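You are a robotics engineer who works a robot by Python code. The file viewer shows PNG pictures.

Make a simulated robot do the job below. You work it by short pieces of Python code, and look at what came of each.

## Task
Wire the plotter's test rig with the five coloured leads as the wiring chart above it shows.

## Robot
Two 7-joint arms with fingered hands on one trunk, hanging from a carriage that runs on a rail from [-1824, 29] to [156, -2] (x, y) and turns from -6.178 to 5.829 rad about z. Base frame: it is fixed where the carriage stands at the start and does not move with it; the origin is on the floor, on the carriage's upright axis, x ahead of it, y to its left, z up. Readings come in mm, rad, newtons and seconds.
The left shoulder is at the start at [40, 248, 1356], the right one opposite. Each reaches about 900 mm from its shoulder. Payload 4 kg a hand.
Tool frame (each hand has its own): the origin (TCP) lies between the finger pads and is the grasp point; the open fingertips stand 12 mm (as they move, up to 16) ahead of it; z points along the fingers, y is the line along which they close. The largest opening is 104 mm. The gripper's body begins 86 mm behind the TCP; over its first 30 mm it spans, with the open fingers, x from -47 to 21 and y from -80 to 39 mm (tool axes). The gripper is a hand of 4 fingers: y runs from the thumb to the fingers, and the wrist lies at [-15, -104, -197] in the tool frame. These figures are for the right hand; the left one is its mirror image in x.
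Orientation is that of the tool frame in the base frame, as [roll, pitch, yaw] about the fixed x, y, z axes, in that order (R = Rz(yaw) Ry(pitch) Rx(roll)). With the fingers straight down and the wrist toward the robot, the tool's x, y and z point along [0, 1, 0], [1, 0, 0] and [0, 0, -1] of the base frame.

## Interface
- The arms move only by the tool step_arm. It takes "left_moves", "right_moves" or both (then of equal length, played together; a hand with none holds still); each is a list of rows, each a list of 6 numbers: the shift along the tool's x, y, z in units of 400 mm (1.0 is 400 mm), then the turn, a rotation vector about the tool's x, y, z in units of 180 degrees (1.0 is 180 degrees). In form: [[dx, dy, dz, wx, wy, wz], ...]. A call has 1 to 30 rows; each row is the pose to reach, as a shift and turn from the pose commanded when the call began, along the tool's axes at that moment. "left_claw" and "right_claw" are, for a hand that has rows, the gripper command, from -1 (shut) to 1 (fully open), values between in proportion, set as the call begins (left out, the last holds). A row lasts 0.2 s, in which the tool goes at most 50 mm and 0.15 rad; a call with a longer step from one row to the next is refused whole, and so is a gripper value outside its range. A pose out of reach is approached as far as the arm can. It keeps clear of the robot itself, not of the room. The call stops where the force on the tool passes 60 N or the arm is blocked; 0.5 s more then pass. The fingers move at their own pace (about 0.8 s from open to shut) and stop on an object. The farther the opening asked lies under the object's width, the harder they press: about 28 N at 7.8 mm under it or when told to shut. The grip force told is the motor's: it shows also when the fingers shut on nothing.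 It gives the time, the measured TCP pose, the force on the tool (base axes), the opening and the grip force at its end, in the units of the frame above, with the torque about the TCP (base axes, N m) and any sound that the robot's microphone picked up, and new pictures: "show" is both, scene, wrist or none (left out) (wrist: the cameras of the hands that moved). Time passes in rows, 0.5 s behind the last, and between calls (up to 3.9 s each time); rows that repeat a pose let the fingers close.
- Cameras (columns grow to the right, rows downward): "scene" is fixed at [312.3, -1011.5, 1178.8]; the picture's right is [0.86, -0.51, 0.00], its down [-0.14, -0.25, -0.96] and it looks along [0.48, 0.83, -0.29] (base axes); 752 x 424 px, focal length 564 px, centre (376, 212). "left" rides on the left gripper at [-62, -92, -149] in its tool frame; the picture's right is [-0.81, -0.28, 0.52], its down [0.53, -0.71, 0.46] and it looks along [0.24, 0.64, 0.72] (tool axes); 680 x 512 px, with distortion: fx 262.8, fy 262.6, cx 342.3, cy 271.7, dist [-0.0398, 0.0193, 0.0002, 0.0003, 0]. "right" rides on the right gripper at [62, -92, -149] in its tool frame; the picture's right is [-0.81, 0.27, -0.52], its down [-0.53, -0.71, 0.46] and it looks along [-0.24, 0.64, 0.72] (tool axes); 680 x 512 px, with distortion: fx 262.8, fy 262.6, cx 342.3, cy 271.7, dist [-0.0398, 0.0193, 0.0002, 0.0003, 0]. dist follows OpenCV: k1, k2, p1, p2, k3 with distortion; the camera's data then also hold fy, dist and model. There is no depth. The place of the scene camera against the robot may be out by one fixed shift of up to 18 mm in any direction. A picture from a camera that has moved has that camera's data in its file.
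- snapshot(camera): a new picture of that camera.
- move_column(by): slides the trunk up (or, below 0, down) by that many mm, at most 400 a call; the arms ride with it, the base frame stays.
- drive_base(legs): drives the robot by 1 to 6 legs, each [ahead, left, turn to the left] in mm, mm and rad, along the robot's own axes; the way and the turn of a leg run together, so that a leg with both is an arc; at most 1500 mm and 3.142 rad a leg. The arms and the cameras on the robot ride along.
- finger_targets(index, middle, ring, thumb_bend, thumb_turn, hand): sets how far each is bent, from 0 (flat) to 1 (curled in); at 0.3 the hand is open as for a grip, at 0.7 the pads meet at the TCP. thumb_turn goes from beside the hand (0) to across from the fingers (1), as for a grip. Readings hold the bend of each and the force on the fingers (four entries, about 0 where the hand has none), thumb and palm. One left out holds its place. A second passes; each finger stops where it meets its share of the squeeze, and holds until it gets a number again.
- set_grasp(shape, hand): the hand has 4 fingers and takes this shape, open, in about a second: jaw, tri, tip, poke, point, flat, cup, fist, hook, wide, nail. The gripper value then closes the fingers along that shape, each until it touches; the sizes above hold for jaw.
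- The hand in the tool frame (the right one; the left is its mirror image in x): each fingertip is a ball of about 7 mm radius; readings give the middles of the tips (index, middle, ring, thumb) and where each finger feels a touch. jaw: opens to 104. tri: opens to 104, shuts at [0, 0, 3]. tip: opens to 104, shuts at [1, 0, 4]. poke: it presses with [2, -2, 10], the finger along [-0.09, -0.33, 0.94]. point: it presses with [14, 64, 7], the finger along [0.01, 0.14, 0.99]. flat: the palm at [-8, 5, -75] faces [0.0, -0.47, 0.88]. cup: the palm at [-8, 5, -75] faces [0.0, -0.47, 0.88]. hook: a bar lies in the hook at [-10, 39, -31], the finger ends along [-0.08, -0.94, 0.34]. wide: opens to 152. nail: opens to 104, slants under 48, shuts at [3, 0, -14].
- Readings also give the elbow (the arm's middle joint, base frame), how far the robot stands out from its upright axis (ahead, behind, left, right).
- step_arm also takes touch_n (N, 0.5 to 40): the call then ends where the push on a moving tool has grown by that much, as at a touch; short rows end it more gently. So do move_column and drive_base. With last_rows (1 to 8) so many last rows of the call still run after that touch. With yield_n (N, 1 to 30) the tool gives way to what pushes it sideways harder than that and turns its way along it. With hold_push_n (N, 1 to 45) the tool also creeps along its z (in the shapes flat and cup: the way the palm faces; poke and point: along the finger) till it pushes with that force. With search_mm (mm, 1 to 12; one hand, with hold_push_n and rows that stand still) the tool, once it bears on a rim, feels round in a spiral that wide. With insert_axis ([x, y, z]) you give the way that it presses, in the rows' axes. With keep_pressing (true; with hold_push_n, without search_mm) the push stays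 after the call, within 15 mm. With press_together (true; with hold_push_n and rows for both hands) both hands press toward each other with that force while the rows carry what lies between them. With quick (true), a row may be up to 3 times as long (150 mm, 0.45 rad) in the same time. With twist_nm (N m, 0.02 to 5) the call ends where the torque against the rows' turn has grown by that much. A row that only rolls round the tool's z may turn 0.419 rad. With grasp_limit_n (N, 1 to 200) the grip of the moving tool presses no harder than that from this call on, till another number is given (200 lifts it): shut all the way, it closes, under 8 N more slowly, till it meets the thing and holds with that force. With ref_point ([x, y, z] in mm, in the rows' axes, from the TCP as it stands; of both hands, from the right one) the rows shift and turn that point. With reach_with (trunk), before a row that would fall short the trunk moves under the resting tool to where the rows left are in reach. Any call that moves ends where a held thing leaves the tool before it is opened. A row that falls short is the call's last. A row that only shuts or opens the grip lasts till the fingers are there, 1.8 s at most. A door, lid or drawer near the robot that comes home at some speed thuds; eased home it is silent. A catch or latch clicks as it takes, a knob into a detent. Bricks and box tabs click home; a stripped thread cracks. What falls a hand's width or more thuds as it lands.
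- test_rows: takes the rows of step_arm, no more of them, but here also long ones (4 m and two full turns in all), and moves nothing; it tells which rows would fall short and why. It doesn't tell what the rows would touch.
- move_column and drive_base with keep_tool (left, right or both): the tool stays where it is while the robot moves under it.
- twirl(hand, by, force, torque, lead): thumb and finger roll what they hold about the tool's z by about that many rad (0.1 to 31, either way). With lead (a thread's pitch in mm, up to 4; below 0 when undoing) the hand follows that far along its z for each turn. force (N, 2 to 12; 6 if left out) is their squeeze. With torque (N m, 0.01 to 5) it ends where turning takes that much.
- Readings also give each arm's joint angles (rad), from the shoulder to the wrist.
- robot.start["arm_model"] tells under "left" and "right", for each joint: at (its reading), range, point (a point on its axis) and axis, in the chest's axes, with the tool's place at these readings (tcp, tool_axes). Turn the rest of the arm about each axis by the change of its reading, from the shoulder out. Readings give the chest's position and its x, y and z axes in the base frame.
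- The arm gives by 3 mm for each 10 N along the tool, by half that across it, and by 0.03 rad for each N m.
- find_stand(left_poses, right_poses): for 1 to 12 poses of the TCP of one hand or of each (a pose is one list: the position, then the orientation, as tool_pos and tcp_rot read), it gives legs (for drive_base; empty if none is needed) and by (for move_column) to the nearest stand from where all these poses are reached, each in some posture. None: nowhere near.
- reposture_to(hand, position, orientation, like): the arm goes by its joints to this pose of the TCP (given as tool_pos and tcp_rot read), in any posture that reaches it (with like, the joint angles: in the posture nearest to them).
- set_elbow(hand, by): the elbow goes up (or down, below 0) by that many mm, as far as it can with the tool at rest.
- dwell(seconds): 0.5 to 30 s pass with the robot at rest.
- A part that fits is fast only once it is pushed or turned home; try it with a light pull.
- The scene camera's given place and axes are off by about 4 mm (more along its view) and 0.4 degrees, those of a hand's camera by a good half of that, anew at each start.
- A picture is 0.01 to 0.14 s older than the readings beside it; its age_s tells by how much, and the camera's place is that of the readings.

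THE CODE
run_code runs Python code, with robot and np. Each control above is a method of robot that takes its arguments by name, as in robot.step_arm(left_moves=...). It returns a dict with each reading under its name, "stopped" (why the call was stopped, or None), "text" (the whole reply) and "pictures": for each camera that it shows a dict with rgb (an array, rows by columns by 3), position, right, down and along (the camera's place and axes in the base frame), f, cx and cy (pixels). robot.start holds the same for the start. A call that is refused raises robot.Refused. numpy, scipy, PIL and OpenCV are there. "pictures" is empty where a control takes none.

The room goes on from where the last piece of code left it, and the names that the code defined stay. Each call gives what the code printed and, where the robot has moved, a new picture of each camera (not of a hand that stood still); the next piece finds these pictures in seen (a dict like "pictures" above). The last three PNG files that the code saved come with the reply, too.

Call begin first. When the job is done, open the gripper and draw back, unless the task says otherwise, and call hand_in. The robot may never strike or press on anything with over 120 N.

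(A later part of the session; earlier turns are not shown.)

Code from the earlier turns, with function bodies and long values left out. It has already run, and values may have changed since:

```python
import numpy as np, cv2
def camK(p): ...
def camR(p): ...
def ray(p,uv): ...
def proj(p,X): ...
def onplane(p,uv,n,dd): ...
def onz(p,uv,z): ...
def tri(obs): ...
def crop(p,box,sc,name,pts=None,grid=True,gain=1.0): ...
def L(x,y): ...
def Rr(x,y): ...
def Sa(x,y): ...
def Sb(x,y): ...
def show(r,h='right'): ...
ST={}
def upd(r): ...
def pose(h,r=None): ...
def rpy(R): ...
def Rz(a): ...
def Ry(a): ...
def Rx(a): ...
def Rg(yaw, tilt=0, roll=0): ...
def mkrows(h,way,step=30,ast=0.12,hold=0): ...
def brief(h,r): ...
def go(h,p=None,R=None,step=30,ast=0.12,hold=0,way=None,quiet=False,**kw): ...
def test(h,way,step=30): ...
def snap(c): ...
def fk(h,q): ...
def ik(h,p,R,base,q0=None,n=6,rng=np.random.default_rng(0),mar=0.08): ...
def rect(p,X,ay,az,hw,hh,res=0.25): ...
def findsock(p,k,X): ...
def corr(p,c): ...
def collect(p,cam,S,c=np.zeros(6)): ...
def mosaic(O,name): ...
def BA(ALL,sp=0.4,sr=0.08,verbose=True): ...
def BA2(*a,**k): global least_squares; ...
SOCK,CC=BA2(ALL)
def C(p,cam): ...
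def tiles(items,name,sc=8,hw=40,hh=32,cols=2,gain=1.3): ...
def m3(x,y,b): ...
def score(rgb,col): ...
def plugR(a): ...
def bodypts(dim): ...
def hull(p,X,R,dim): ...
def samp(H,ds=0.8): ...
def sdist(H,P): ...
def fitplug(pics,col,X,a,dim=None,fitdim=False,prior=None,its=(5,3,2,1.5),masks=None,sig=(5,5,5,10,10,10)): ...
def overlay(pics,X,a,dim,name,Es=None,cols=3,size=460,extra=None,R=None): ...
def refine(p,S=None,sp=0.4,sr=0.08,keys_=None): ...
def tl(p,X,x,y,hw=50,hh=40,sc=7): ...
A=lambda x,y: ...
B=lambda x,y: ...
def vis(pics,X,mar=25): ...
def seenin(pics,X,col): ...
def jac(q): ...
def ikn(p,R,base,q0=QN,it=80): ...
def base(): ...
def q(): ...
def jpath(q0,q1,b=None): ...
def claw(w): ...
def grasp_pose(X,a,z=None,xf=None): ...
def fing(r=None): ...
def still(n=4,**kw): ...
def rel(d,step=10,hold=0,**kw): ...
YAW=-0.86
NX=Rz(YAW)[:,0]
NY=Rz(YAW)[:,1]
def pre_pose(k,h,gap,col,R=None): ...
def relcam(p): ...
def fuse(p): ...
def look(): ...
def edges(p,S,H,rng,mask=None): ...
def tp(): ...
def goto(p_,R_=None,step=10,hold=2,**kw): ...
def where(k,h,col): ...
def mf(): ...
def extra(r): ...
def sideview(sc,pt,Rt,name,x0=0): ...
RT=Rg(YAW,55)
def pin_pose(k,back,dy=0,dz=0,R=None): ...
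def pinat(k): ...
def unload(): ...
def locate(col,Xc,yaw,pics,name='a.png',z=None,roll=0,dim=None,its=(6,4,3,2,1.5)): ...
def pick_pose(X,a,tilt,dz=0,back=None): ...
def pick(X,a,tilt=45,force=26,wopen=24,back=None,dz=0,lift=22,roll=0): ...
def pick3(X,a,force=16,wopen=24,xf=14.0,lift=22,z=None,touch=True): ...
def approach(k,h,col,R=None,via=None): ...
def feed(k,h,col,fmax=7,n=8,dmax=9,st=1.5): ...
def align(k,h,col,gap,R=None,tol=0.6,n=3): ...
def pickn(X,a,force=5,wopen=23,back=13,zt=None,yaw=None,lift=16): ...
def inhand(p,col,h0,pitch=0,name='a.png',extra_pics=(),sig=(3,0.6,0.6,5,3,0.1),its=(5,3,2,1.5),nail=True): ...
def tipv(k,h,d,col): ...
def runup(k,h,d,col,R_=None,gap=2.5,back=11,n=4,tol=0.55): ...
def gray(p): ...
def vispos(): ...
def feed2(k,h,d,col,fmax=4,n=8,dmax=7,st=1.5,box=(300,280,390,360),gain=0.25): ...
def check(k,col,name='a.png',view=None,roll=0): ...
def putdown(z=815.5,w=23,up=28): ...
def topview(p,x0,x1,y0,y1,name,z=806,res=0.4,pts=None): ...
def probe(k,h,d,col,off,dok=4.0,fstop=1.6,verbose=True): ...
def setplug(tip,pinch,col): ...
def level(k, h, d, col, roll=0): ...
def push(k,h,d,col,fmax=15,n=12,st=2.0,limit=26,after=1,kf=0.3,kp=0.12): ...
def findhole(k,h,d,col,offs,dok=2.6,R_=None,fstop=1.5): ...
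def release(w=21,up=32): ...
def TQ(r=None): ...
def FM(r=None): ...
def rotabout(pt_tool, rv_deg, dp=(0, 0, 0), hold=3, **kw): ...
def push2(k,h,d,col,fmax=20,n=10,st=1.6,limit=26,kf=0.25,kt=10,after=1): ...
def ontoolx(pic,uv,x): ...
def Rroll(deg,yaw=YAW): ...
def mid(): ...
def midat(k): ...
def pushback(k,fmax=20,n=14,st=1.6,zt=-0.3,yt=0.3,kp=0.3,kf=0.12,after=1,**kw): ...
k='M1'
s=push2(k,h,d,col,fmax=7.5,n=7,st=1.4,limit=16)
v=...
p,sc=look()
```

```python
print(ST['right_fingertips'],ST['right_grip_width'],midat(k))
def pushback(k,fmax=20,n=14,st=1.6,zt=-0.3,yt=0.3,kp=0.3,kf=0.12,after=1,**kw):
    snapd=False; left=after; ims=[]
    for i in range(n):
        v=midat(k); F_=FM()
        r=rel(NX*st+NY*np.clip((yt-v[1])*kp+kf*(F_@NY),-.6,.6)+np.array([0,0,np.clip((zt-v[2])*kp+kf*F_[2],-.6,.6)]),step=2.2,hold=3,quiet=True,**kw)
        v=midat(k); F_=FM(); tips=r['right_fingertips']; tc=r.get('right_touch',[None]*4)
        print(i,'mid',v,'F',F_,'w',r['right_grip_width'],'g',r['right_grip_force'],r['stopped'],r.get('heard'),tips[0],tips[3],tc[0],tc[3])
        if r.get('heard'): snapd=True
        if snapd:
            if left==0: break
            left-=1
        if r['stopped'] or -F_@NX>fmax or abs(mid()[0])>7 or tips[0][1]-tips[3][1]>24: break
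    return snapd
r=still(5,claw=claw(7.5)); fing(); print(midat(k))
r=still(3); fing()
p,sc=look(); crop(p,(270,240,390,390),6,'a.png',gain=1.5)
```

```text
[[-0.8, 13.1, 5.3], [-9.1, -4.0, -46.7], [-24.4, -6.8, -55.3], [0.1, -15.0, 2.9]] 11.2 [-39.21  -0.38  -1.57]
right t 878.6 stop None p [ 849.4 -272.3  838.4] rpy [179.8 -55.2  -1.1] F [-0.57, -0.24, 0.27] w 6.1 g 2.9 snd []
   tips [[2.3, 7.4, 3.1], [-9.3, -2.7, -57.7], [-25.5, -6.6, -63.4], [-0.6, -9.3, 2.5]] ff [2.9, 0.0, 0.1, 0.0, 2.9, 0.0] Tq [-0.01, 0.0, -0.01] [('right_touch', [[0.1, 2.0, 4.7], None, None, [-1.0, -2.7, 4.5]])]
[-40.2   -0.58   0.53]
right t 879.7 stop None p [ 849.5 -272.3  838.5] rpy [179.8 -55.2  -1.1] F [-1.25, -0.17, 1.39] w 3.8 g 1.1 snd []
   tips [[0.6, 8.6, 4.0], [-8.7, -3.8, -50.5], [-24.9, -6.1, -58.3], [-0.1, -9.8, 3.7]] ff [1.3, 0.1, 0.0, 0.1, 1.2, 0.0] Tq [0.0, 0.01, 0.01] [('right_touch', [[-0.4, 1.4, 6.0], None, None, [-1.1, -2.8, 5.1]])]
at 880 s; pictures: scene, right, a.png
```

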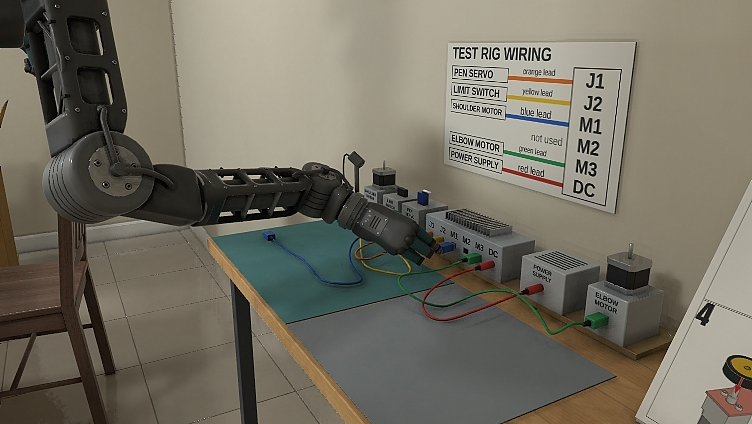

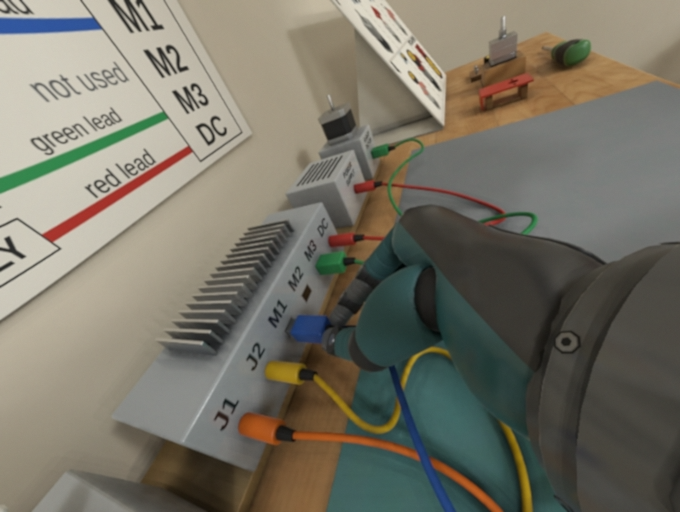

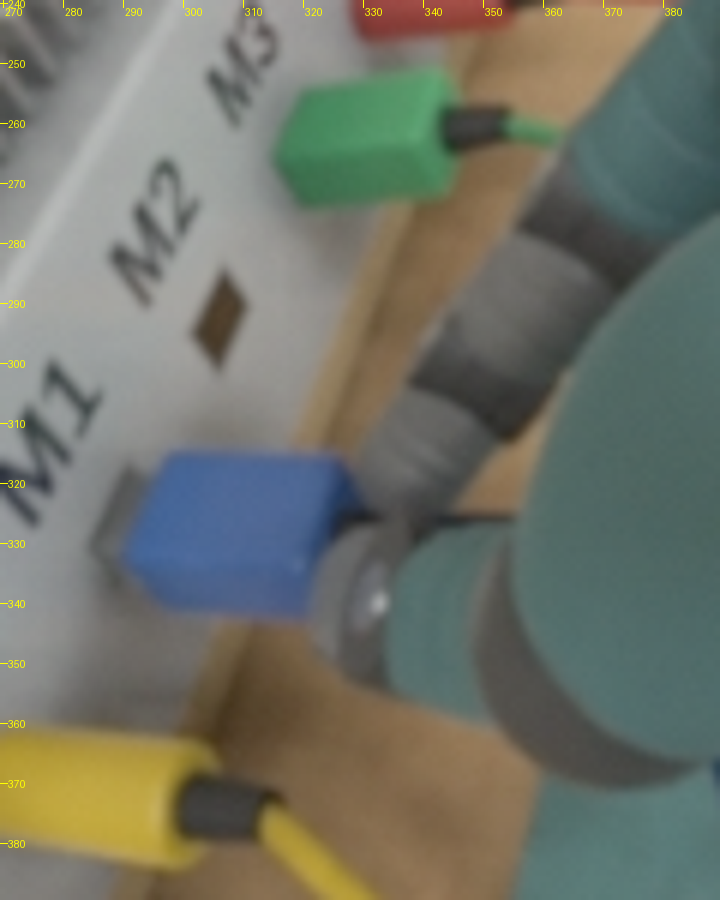

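```python
s=pushback(k,fmax=19,n=15,zt=-0.5,yt=0.2); print(s)
p,sc=look(); crop(p,(270,240,390,390),6,'a.png',gain=1.5); crop(sc,(400,210,480,280),11,'b.png',gain=1.5)
```

```text
0 mid [-38.45  -1.39  -0.82] F [-1.52 -0.27  1.03] w 3.6 g 0.2 None None [0.6, 8.6, 4.0] [-0.1, -9.8, 3.7] [0.3, 3.5, 5.7] [-1.4, -4.6, 4.4]
1 mid [-38.36  -2.11  -1.01] F [-3.52 -0.29  1.23] w 3.6 g 0.6 None None [0.6, 8.6, 4.0] [-0.1, -9.8, 3.7] [2.0, 5.1, 7.0] [0.2, -4.9, 6.1]
2 mid [-37.44  -1.44  -0.82] F [-5.84 -0.7   0.62] w 3.6 g 0.4 None None [0.6, 8.6, 4.0] [-0.1, -9.8, 3.7] [3.4, 6.4, 7.8] [1.2, -6.2, 6.4]
3 mid [-36.51  -0.78  -0.69] F [-8.4  -0.97  1.07] w 3.6 g 0.0 None None [0.6, 8.6, 4.0] [-0.1, -9.8, 3.7] [3.1, 7.4, 7.6] [1.2, -5.6, 6.2]
4 mid [-36.18  -1.08  -1.05] F [-10.42  -0.58   1.5 ] w 4.0 g 0.4 None None [0.6, 8.6, 4.0] [-0.1, -9.8, 3.7] [2.7, 6.8, 6.7] [1.1, -5.8, 6.0]
5 mid [-37.12  -0.97  -1.24] F [-10.85  -1.     1.38] w 4.0 g 0.6 None None [0.6, 8.6, 4.0] [-1.0, -9.6, 3.1] [3.3, 7.5, 6.5] [1.1, -5.9, 5.7]
6 mid [-37.45  -1.45  -1.4 ] F [-13.86  -1.7    2.03] w 4.0 g 0.5 None None [0.6, 8.6, 4.0] [-1.0, -9.6, 3.1] [3.1, 7.2, 7.4] [1.4, -6.9, 5.5]
7 mid [-36.99  -0.62  -1.07] F [-15.62  -1.73   2.32] w 4.1 g 0.6 None None [0.6, 8.6, 4.0] [-1.0, -9.6, 3.1] [3.8, 7.2, 6.6] [2.2, -6.1, 6.3]
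8 mid [-34.79  -1.66  -1.05] F [-15.82  -1.81   2.35] w 4.1 g 0.8 None None [0.6, 8.6, 4.0] [-1.0, -9.6, 3.1] [2.9, 7.0, 6.8] [2.3, -7.3, 6.8]
9 mid [-31.62   0.56  -0.02] F [-13.28  -1.22   1.51] w 4.1 g 0.3 None snap [0.6, 8.6, 4.0] [-1.0, -9.6, 3.1] [2.2, 7.3, 6.3] [0.8, -6.3, 6.2]
10 mid [-31.45   0.3   -0.19] F [-15.14  -0.78   2.18] w 4.1 g 0.3 None None [0.6, 8.6, 4.0] [-1.0, -9.6, 3.1] [2.9, 7.0, 7.6] [1.3, -5.9, 6.1]
True
at 890 s; pictures: scene, right, a.png, b.png
```

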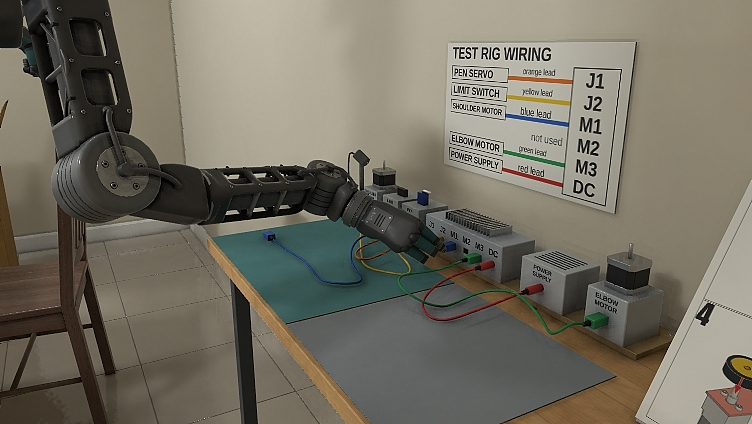

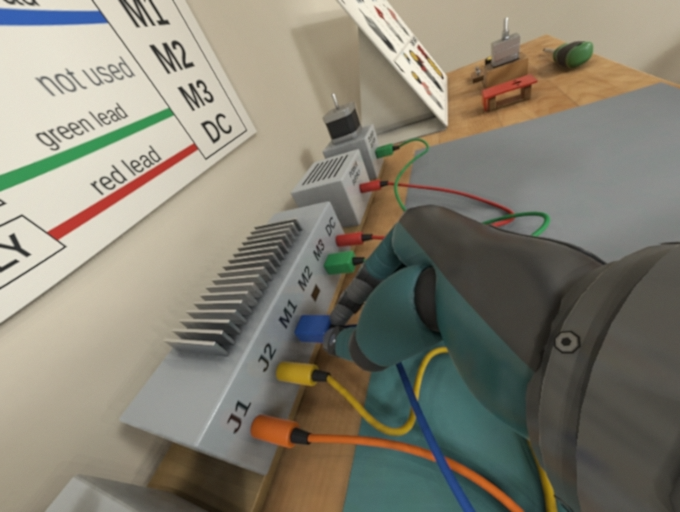

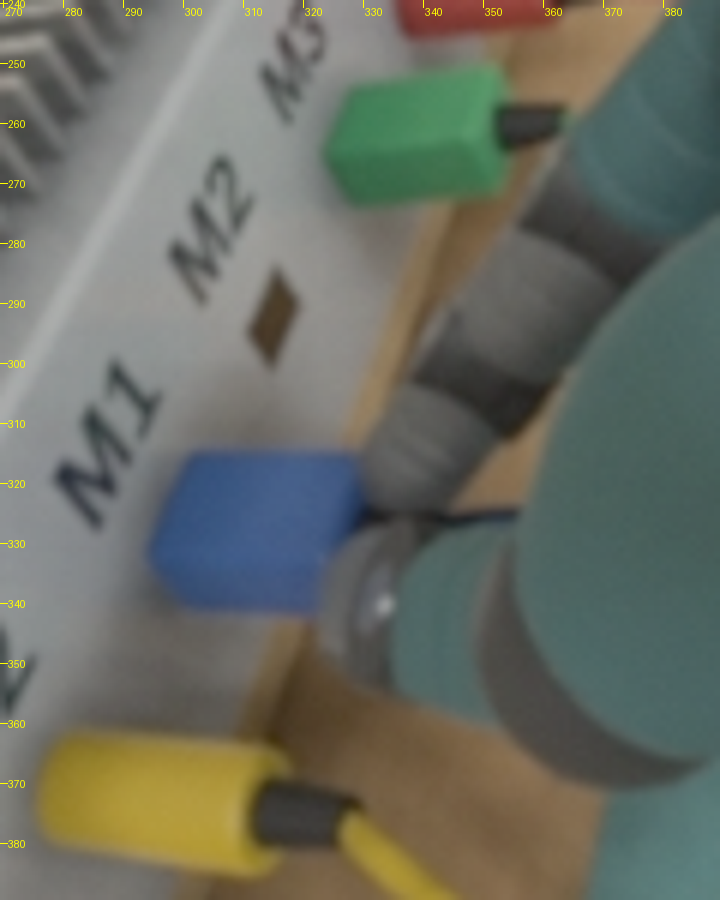

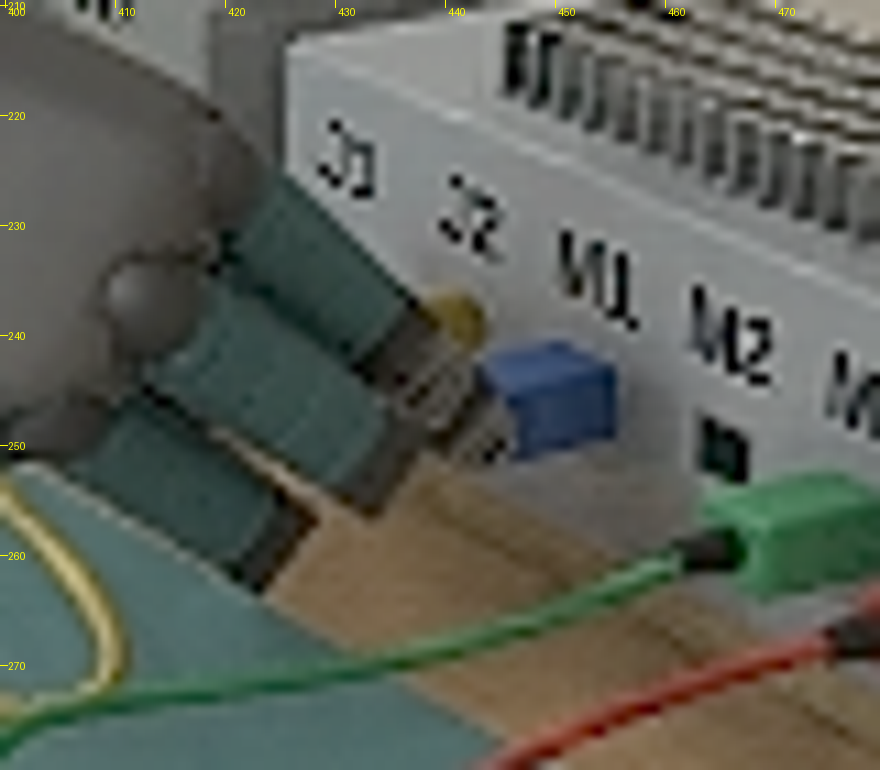

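```python
r=rel(-NX*8,step=2.5,hold=1)
r=still(4,claw=claw(18)); fing()
r=rel(-NX*6,step=2.5,hold=1)
r=rel((-4,0,38),step=6,hold=1)
r=go('right',(800,-285,900),Rg(15,25),step=12,ast=0.1,quiet=True); q()
check('M1','b',view=((790,-320,885),Rg(30,10))); q()
p,sc=look(); topview(sc,540,900,-640,90,'c.png',res=.5)
```

```text
right t 890.7 stop None p [ 858.4 -270.3  841.5] rpy [179.6 -55.1  -1. ] F [-4.7, -0.2, -0.4] w 3.5 g 0.9 snd []
right t 893.1 stop None p [ 858.4 -270.3  841.4] rpy [179.6 -55.1  -1. ] F [-0.73, -0.29, 0.18] w 19.7 g 0.1 snd []
   tips [[0.4, 15.9, 3.6], [-8.0, -3.5, -47.4], [-25.3, -7.8, -54.9], [-0.1, -17.0, 3.1]] ff [0.1, 0.1, 0.0, 0.1, 0.0, 0.1] Tq [-0.03, 0.02, -0.02] [('right_touch', [[3.2, 6.5, 7.4], None, None, [1.2, -5.2, 7.5]])]
right t 894.0 stop None p [ 854.4 -269.1  841.1] rpy [179.6 -55.1  -1.1] F [-0.3, 0.7, 0.9] w 19.7 g 0.1 snd []
right t 895.7 stop None p [ 850.7 -270.6  879.9] rpy [179.6 -55.1  -1.1] F [0.8, -0.1, 0.4] w 19.7 g 0.1 snd []
   q [-0.592, 0.354, 0.663, 2.032, -0.103, -1.415, 1.904] el [350.6, -340.0, 1059.1] chest [150.9, -2.6, 1318.5]
M1 front vs socket [-0.13  0.19 -0.04] [-0.73 -0.59  3.36] [0.25, 0.11]
   q [-0.716, 0.485, 0.721, 1.957, 0.126, -1.384, 1.597] el [367.6, -381.3, 1091.8] chest [150.9, -2.6, 1318.4]
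at 899 s; pictures: scene, right, a.png, c.png
```

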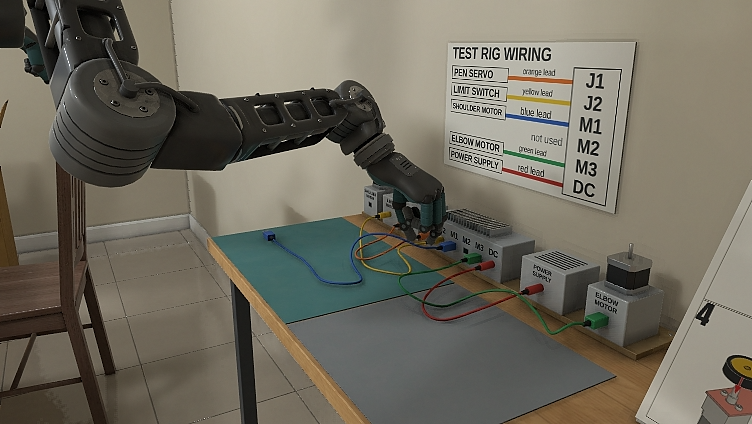

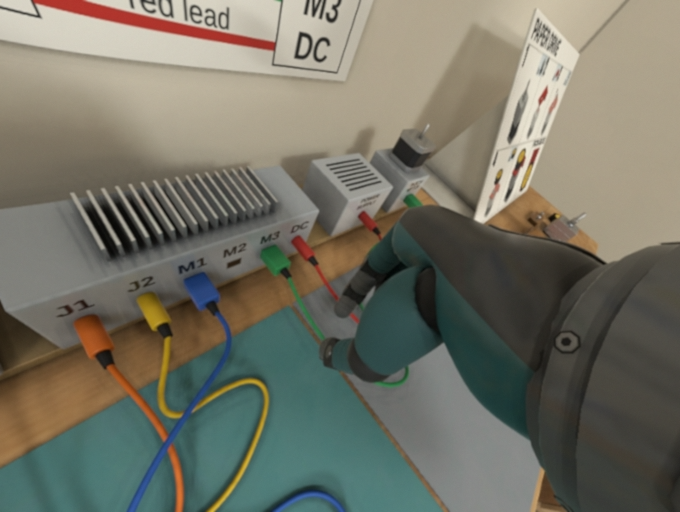

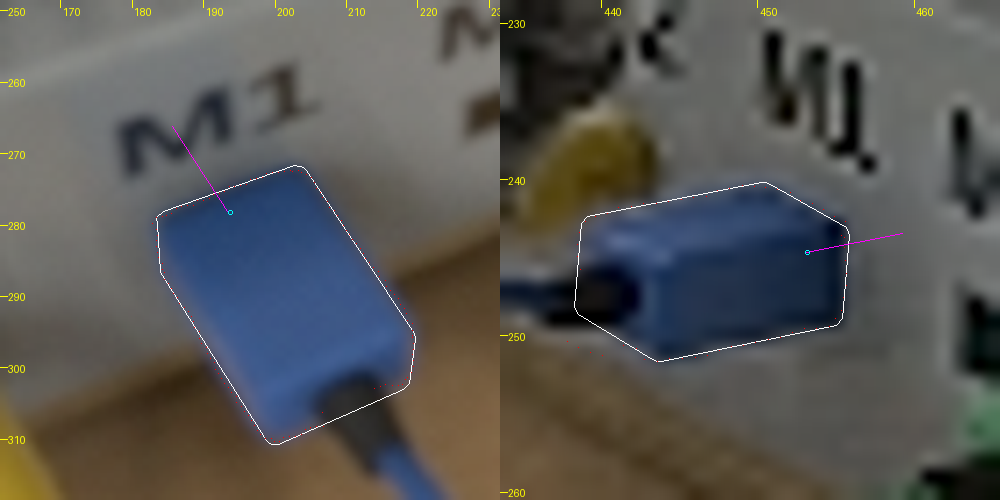

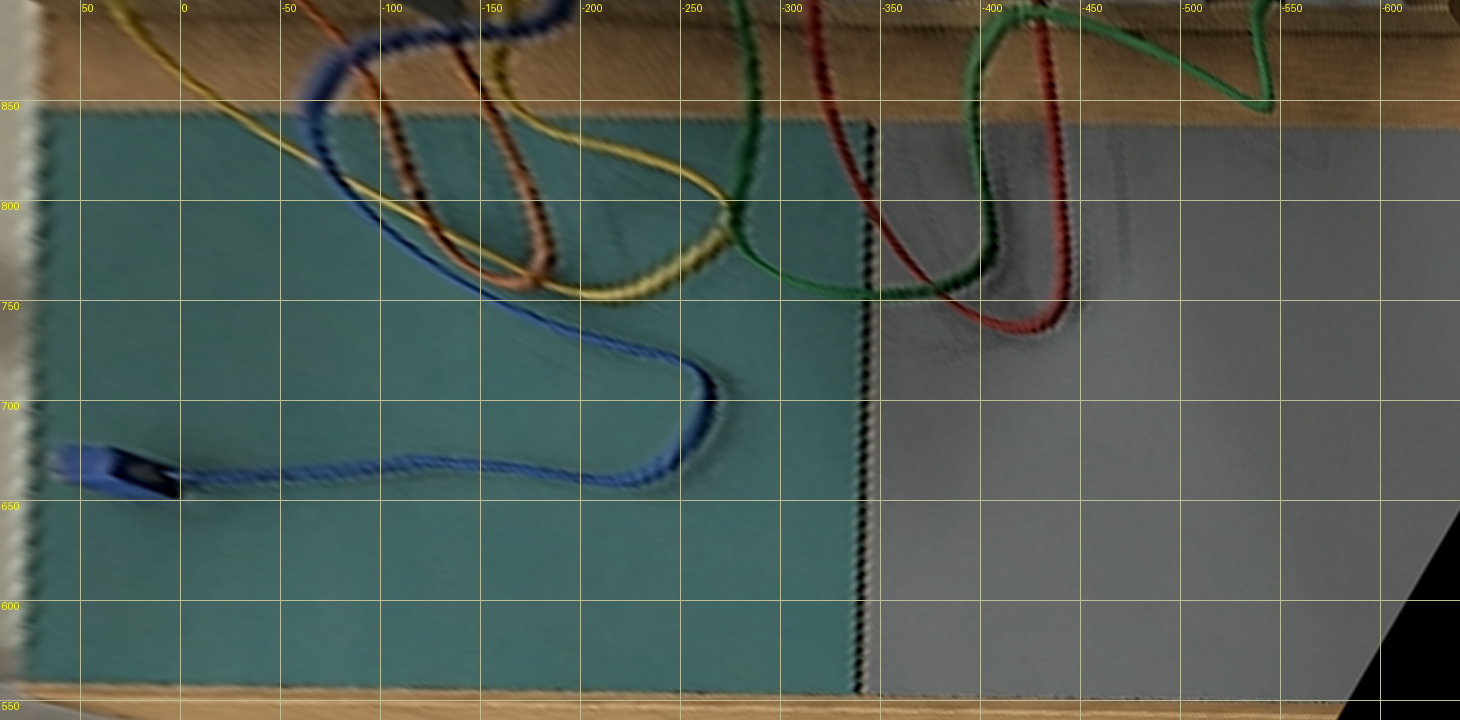

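```python
r=go('right',way=[((760,-300,935),Rg(40,0))],step=20,hold=1,quiet=True); q()
el=ST['right_elbow'][2]
if el>1075:
    r=upd(robot.set_elbow(hand='right',by=float(1050-el))); q()
r=upd(robot.set_grasp(shape='nail',hand='right'))
r=go('right',way=[((690,-130,925),Rg(75)),((655,-45,858),Rg(92))],step=22,ast=0.1,hold=2,claw=claw(28)); q()
p,sc=look()
Xb2,ab2=locate('b',(660,16),93,[p,sc],'a.png',roll=0)
pg=SOCK['SH']-Rg(YAW)@np.array([18.9,-0.7,-14.9])
print(test('right',[((660,15,800),Rg(93)),((700,20,840),Rg(60)),((770,28,840),Rg(25)),(pg-NX*40,Rg(YAW)),(pg+NX*10,Rg(YAW))]))
```

```text
q [-0.81, 0.571, 0.775, 2.126, 0.255, -1.578, 1.431] el [379.0, -406.9, 1120.7] chest [150.9, -2.7, 1318.6]
   q [-0.538, 0.33, 0.82, 2.126, 0.04, -1.623, 1.115] el [354.4, -329.3, 1050.1] chest [151.0, -2.9, 1318.8]
right t 905.9 stop None p [657.2 -45.4 856.9] rpy [-180.     0.4   92.2] F [0.21, 0.78, -0.2] w 27.9 g 0.0 snd []
   q [-0.637, 0.33, 0.154, 2.283, -0.154, -1.248, 0.934] el [326.1, -336.2, 1052.7] chest [151.0, -2.8, 1318.0]
plug front [658.46  29.46 809.88] angles [90.42 -0.02  0.46] [0.27, 0.29]
every row is in reach
right fingertips at the last pose, as now bent (base frame): [[890.0, 11.0, 837.0], [880.0, 36.0, 870.0], [864.0, 39.0, 878.0], [891.0, 54.0, 838.0]]
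at 906 s; pictures: scene, right, a.png
```

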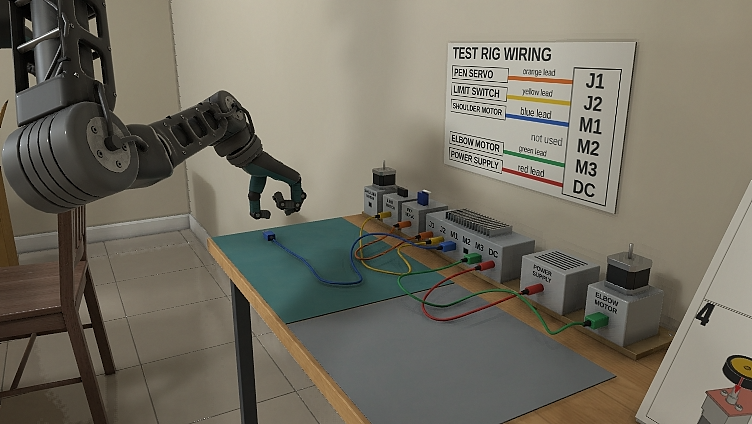

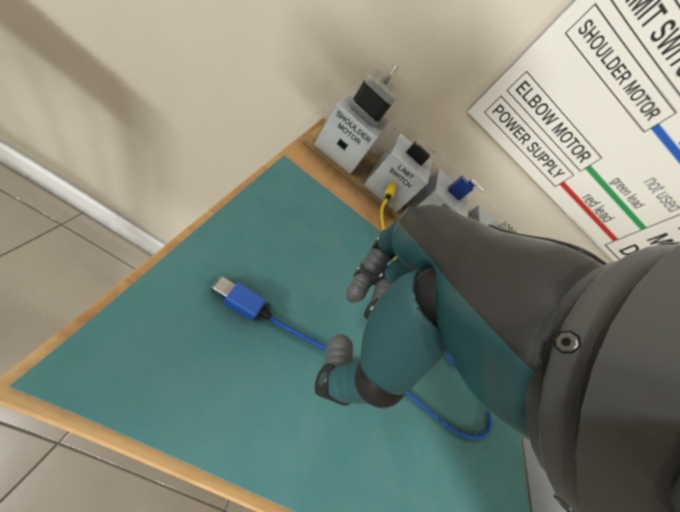

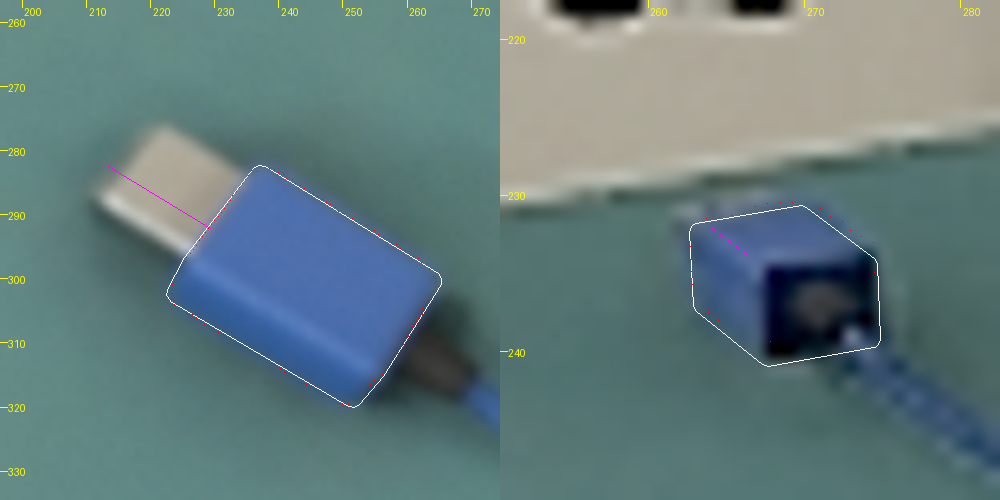

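```python
k='SH'; col='b'
r=pickn(Xb2,ab2,force=7,wopen=28,back=14.5,lift=0)
pt,Rt=tp(); h0=Rt.T@(Xb2-pt); print('h0',h0)
r=rel((0,0,20),step=8,hold=2); fing()
p,sc=look()
h,d=inhand(p,'b',(h0[0],-0.7,h0[2]),extra_pics=[sc],name='a.png',sig=(3,0.6,0.4,5,2,2))
```

```text
right t 909.2 stop None p [658.2  10.8 801.9] rpy [180.    0.   90.6] F [0.35, 0.03, -0.06] w 27.9 g 0.1 snd []
   q [-0.461, 0.262, -0.01, 2.063, -0.312, -1.213, 1.025] el [342.1, -285.0, 1022.1] chest [150.9, -2.7, 1318.1]
right t 910.6 stop None p [659.5  11.2 794.4] rpy [179.9   0.   90.6] F [0.2, -0.4, 1.0] w 28.3 g 0.0 snd []
   tips [[0.5, 21.0, -13.7], [-8.5, -4.1, -46.9], [-25.3, -7.8, -54.9], [1.6, -22.1, -15.5]] ff [1.3, 0.1, 0.0, 0.0, 0.3, 0.0] Tq [0.0, 0.0, -0.01] [('right_touch', [[7.3, 17.2, -7.2], None, None, [1.8, -21.5, -7.5]])]
   at [659.81  11.36 794.81] aim [659.59  11.56 796.3 ]
right t 913.1 stop None p [659.2  11.3 795.4] rpy [179.9   0.   90.6] F [0.51, -0.43, 3.97] w 11.3 g 7.5 snd []
   tips [[4.0, 10.9, -13.1], [-9.1, -3.5, -56.5], [-24.7, -6.7, -64.3], [3.3, -17.6, -15.5]] ff [10.5, 0.0, 0.0, 0.0, 9.6, 0.1] Tq [0.02, -0.05, -0.05] [('right_touch', [[2.2, 7.2, -9.5], None, None, [2.1, -10.9, -11.7]])]
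h0 [ 17.79  -1.2  -14.48]
right t 914.3 stop None p [658.6  12.2 814.5] rpy [180.    0.   90.6] F [-0.22, -0.44, -0.23] w 10.9 g 7.0 snd []
   tips [[4.0, 10.9, -13.1], [-9.4, -2.0, -59.4], [-24.7, -3.9, -66.1], [3.3, -17.6, -15.5]] ff [7.3, 0.1, 0.0, 0.0, 7.3, 0.0] Tq [-0.02, -0.02, -0.01] [('right_touch', [[1.3, 6.0, -10.2], None, None, [1.0, -10.9, -11.3]])]
in tool [ 18.6   -2.74 -14.06] dir deg y,z [-3.   -0.15] [0.43]
at 914 s; pictures: scene, right, a.png
```

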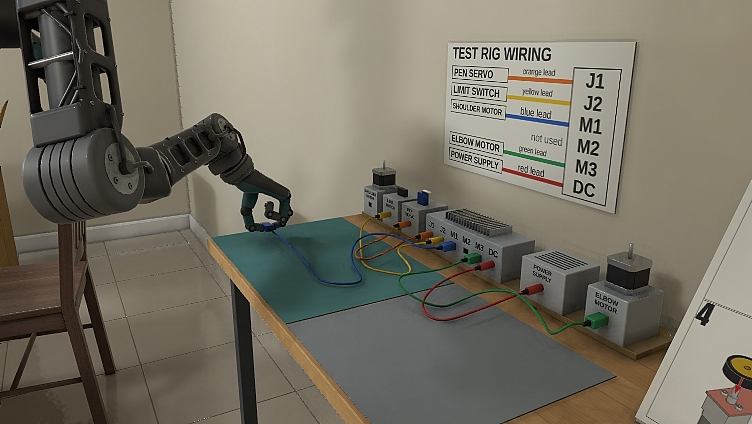

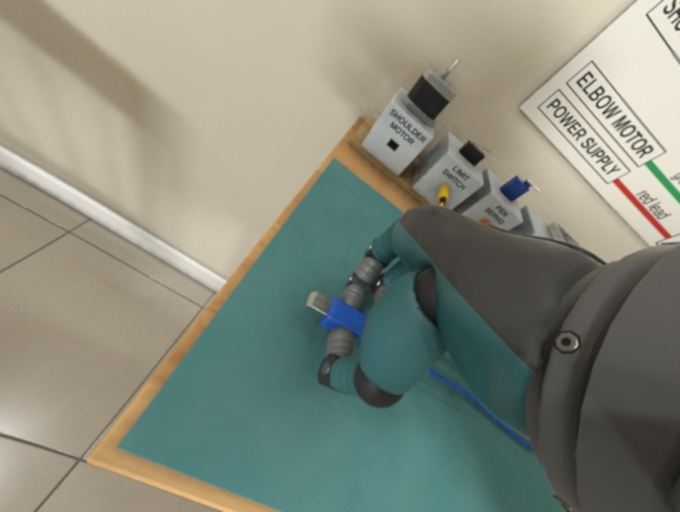

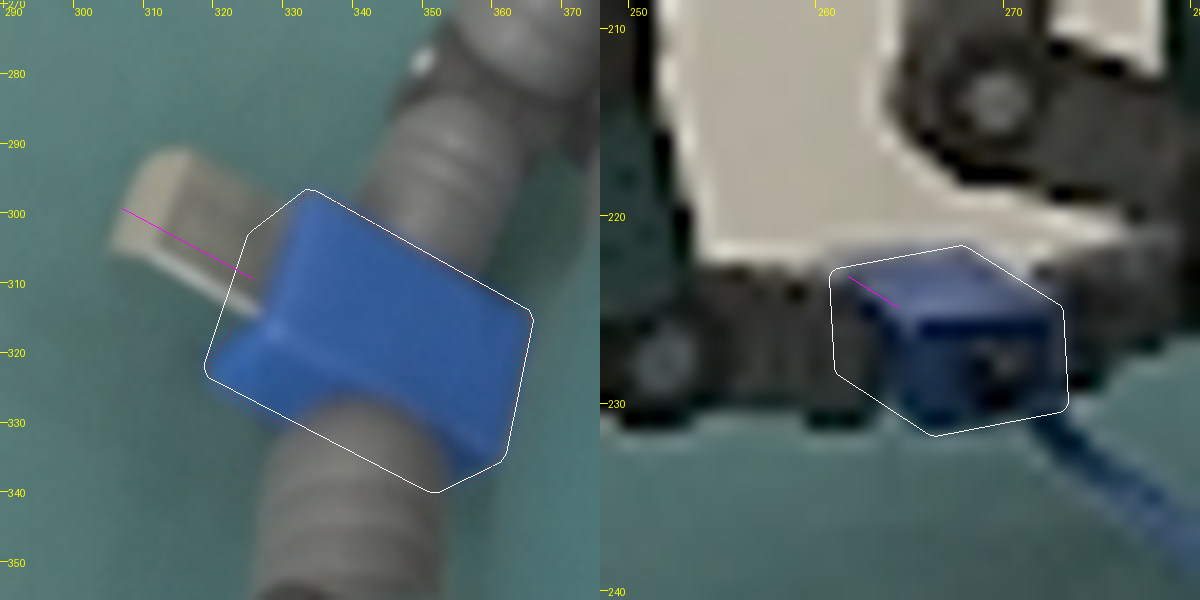

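```python
h=np.array([18.7,-3.8,-14.9])
pg=SOCK[k]-Rg(YAW-3)@h
way=[((680,15,835),Rg(80)),((725,15,845),Rg(50)),((785,22,840),Rg(20)),(pg-NX*50+[0,0,6],Rg(YAW-2))]
r=go('right',way=way[:2],step=10,ast=0.08,hold=1); q()
r=go('right',way=way[2:],step=10,ast=0.08,hold=2); q(); fing()
p,sc=look(); p=refine(p)
h,d=inhand(p,'b',h,extra_pics=[sc],name='a.png',sig=(3,0.6,0.4,5,2,3))
print(ST.get('right hand out of reach, approached as far as the arm can'))
print(proj(p,SOCK[k])); crop(p,(220,210,390,360),6,'b.png',gain=1.4)
```

```text
right t 916.9 stop None p [726.6  14.9 845.7] rpy [179.9  -0.1  49.9] F [-0.3, -0.3, -0.7] w 10.9 g 6.4 snd []
   q [-0.101, 0.225, -0.009, 1.883, -0.429, -1.737, 1.463] el [406.1, -197.5, 999.9] chest [150.8, -2.6, 1319.0]
right t 920.1 stop None p [829.7  30.4 828.9] rpy [180.    0.1  -2.5] F [-0.06, 0.02, -0.23] w 11.0 g 6.7 snd []
   q [0.508, 0.122, 0.236, 1.059, -0.572, -1.918, 2.053] el [520.3, -46.4, 1051.6] chest [150.9, -2.7, 1318.7]
   tips [[4.0, 10.9, -13.1], [-9.4, -2.0, -59.4], [-24.7, -3.9, -66.1], [3.3, -17.6, -15.5]] ff [7.8, 0.0, 0.0, 0.1, 7.7, 0.1] Tq [0.01, 0.04, 0.03] [('right_touch', [[1.7, 5.6, -11.3], None, None, [1.5, -10.8, -12.2]])]
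in tool [ 18.96  -3.49 -15.1 ] dir deg y,z [-1.36 -0.16] [0.28]
row 1
[250.93 273.47]
at 920 s; pictures: scene, right, a.png, b.png
```

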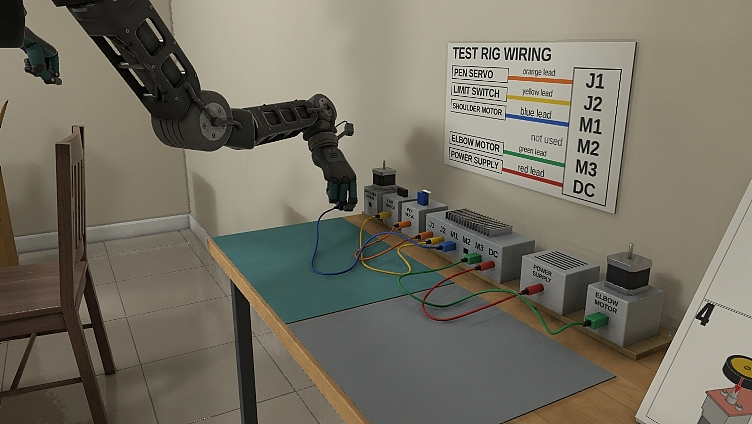

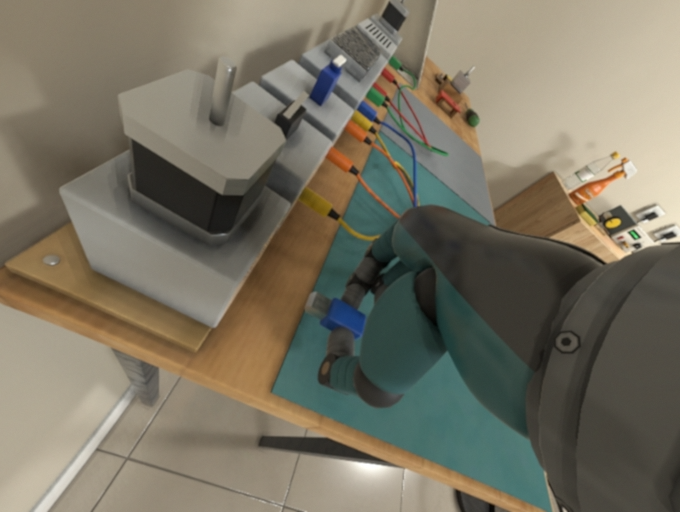

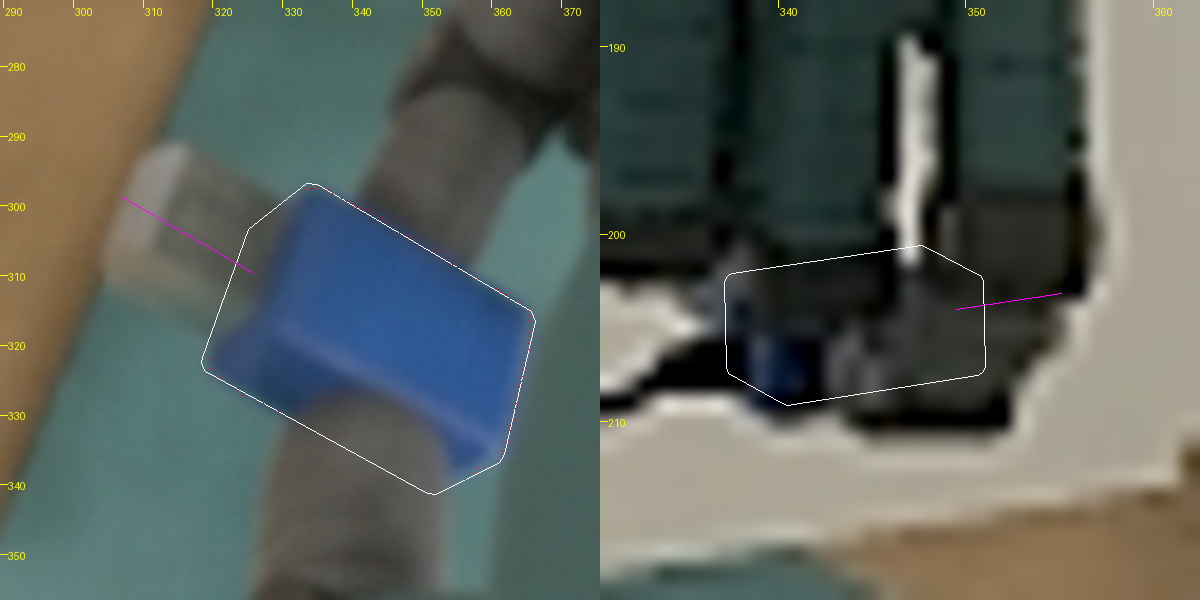

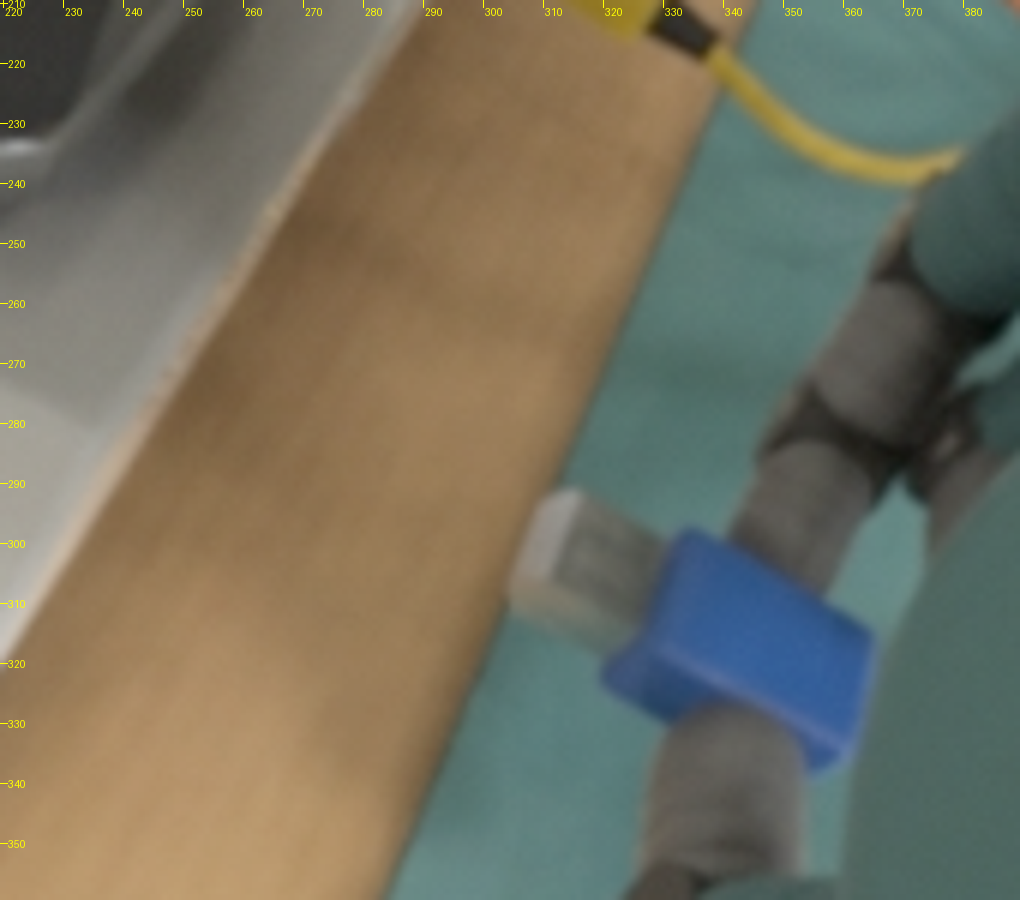

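```python
R_=Rg(YAW-1.4); tipt=h+d*13.5
pg=SOCK[k]-NX*7-R_@tipt
print(pg,test('right',[(pg,R_),(pg+NX*12,R_),(pg+NX*30,R_)]))
r=goto(pg,R_,step=5); q(); print(tipv(k,h,d,col), r.get('right hand out of reach, approached as far as the arm can'))
dep=probe(k,h,d,col,(0,0),dok=5.5,fstop=1.6); fing(); q()
p,sc=look(); crop(p,(270,240,390,360),7,'a.png',gain=1.5); crop(sc,(330,170,410,240),11,'b.png',gain=1.5)
```

```text
[858.22  29.67 821.91] every row is in reach
right fingertips at the last pose, as now bent (base frame): [[890.0, 18.0, 834.0], [878.0, 31.0, 880.0], [862.0, 34.0, 887.0], [890.0, 46.0, 836.0]]
right t 921.8 stop None p [857.8  28.8 821. ] rpy [180.    0.1  -2.5] F [-0.24, -0.22, -0.82] w 10.6 g 6.8 snd []
   q [0.604, 0.162, 0.244, 0.88, -0.565, -1.838, 2.073] el [542.1, -39.3, 1074.4] chest [150.8, -2.8, 1318.7]
[-7.87 -0.55 -1.14] None
probe [0. 0.] -> depth 5.74 lat [-0.16  0.09] F [-2.45 -0.01  0.54] g 6.8
   tips [[3.0, 10.3, -12.8], [-9.4, -2.0, -59.4], [-24.7, -3.9, -66.1], [1.8, -17.0, -14.3]] ff [8.6, 0.0, 0.0, 0.0, 8.4, 0.0] Tq [-0.01, -0.01, 0.02] [('right_touch', [[1.2, 6.4, -10.3], None, None, [1.1, -10.9, -12.6]])]
   q [0.667, 0.183, 0.244, 0.773, -0.565, -1.798, 2.086] el [555.6, -34.4, 1091.1] chest [150.6, -2.7, 1318.7]
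at 930 s; pictures: scene, right, a.png, b.png
```

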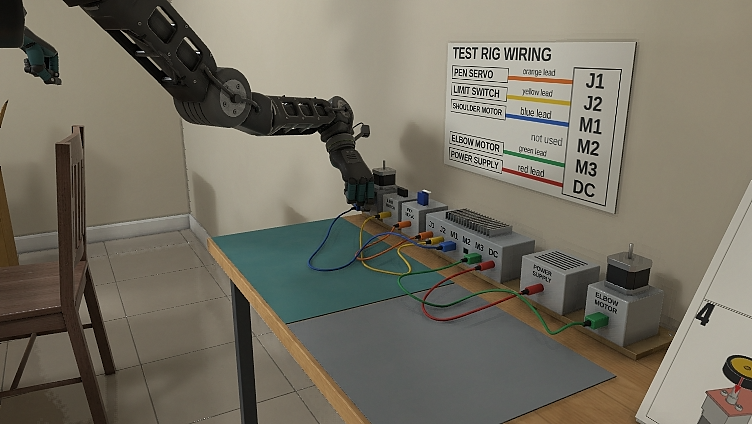

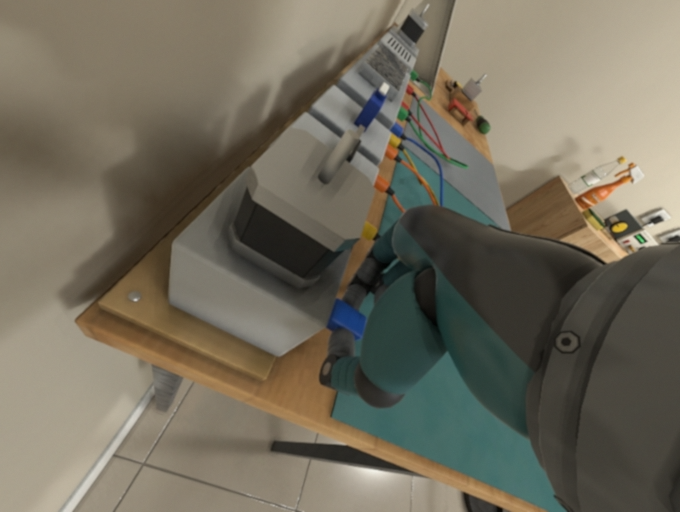

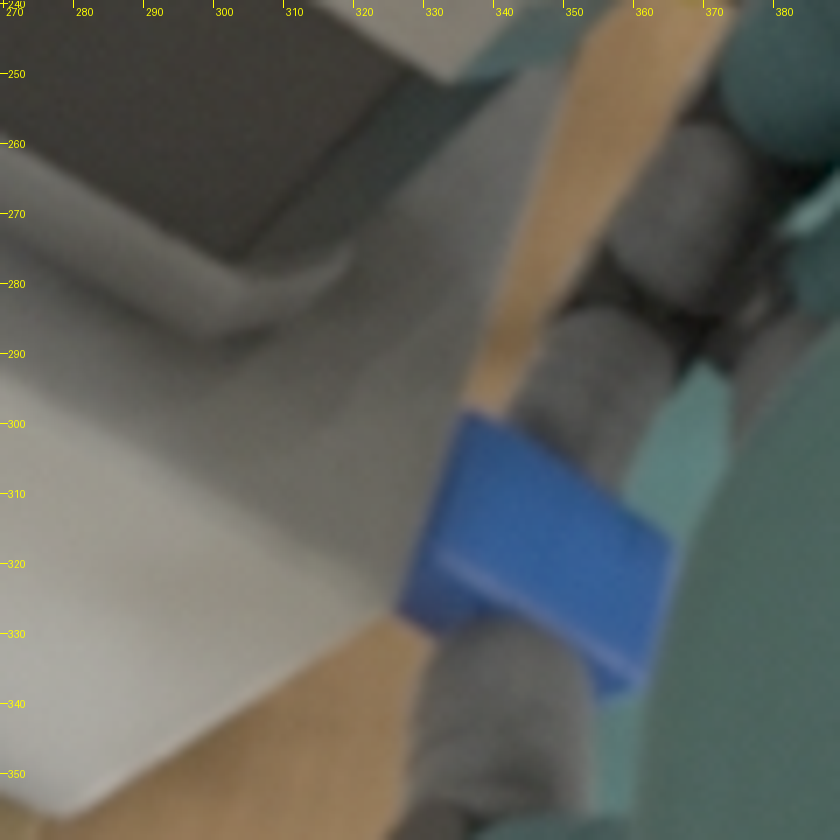

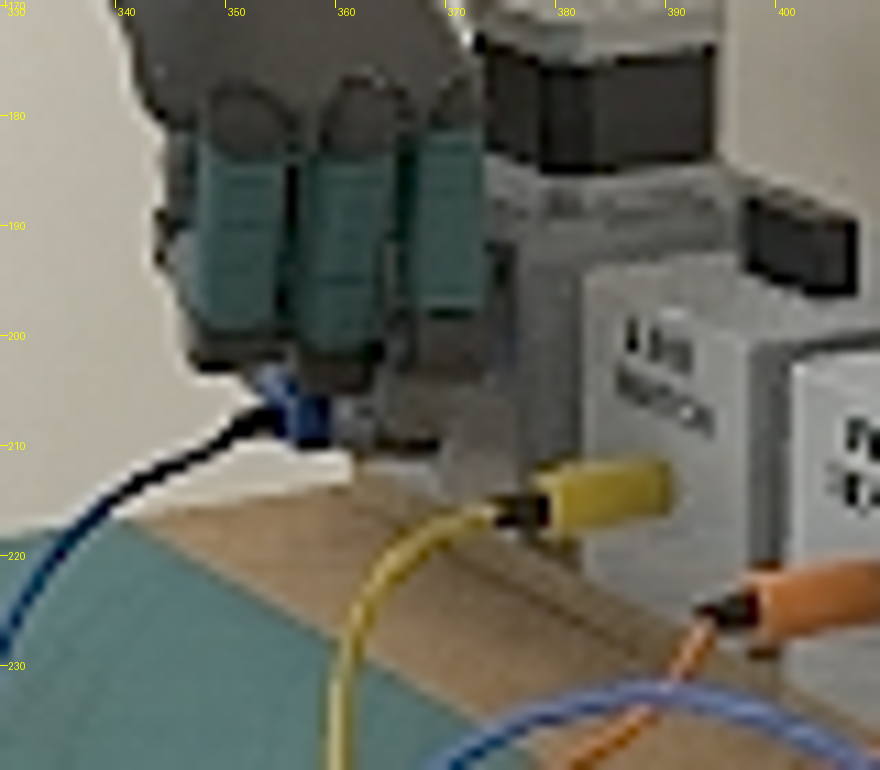

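```python
s=push2(k,h,d,col,fmax=6,n=2,limit=14,st=1.4)
if not s: s=push2(k,h,d,col,fmax=20,n=13,limit=26)
print(s); fing(); q()
```

```text
0 tip [ 7.09 -0.64 -0.19] F [-1.79 -1.11  0.34] tc [ 0.   -0.02  0.04] w 9.4 g 14.0 None None
1 tip [ 7.24 -0.65 -0.35] F [-4.43 -1.03  0.42] tc [-0.01  0.02  0.02] w 9.4 g 13.9 None None
0 tip [ 8.98  0.81 -0.55] F [-3.71  2.16  0.78] tc [ 0.01  0.   -0.  ] w 9.4 g 26.5 None None
1 tip [11.2   1.79  0.7 ] F [-4.93  1.74  0.04] tc [ 0.03 -0.   -0.  ] w 9.4 g 25.3 None None
2 tip [11.2   1.68 -0.5 ] F [-5.93  1.36  0.62] tc [-0.   -0.01  0.  ] w 9.4 g 26.0 None None
3 tip [11.9   1.16 -0.71] F [-6.84  1.04  0.77] tc [ 0.   -0.01 -0.05] w 9.5 g 26.0 None None
4 tip [12.32  1.01 -0.77] F [-7.09  0.01  0.79] tc [-0.   -0.02  0.04] w 9.5 g 26.2 None None
5 tip [13.65  2.91 -0.59] F [-9.49 -1.18  0.68] tc [ 0.   -0.01  0.01] w 9.5 g 26.2 None None
6 tip [14.62  1.3  -1.61] F [-11.04  -0.22   1.94] tc [-0.02  0.01 -0.01] w 9.5 g 26.3 None None
7 tip [17.27  1.98 -1.26] F [-9.9   0.1   0.81] tc [ 0.03  0.01 -0.02] w 9.3 g 26.1 None snap
8 tip [17.54  2.02 -1.35] F [-10.05  -0.39   1.35] tc [-0.02 -0.01  0.03] w 9.3 g 26.0 None None
True
   tips [[2.7, 11.1, -13.4], [-8.7, -2.0, -59.0], [-24.8, -3.9, -65.9], [1.8, -14.6, -15.2]] ff [30.5, 0.0, 0.1, 0.1, 26.0, 0.0] Tq [-0.01, -0.19, 0.05] [('right_touch', [[2.5, 6.8, -12.2], None, None, [2.5, -9.9, -14.8]])]
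   q [0.731, 0.206, 0.241, 0.667, -0.564, -1.749, 2.087] el [571.8, -27.2, 1102.7] chest [148.7, -2.8, 1317.6]
at 940 s; pictures: scene, right
```

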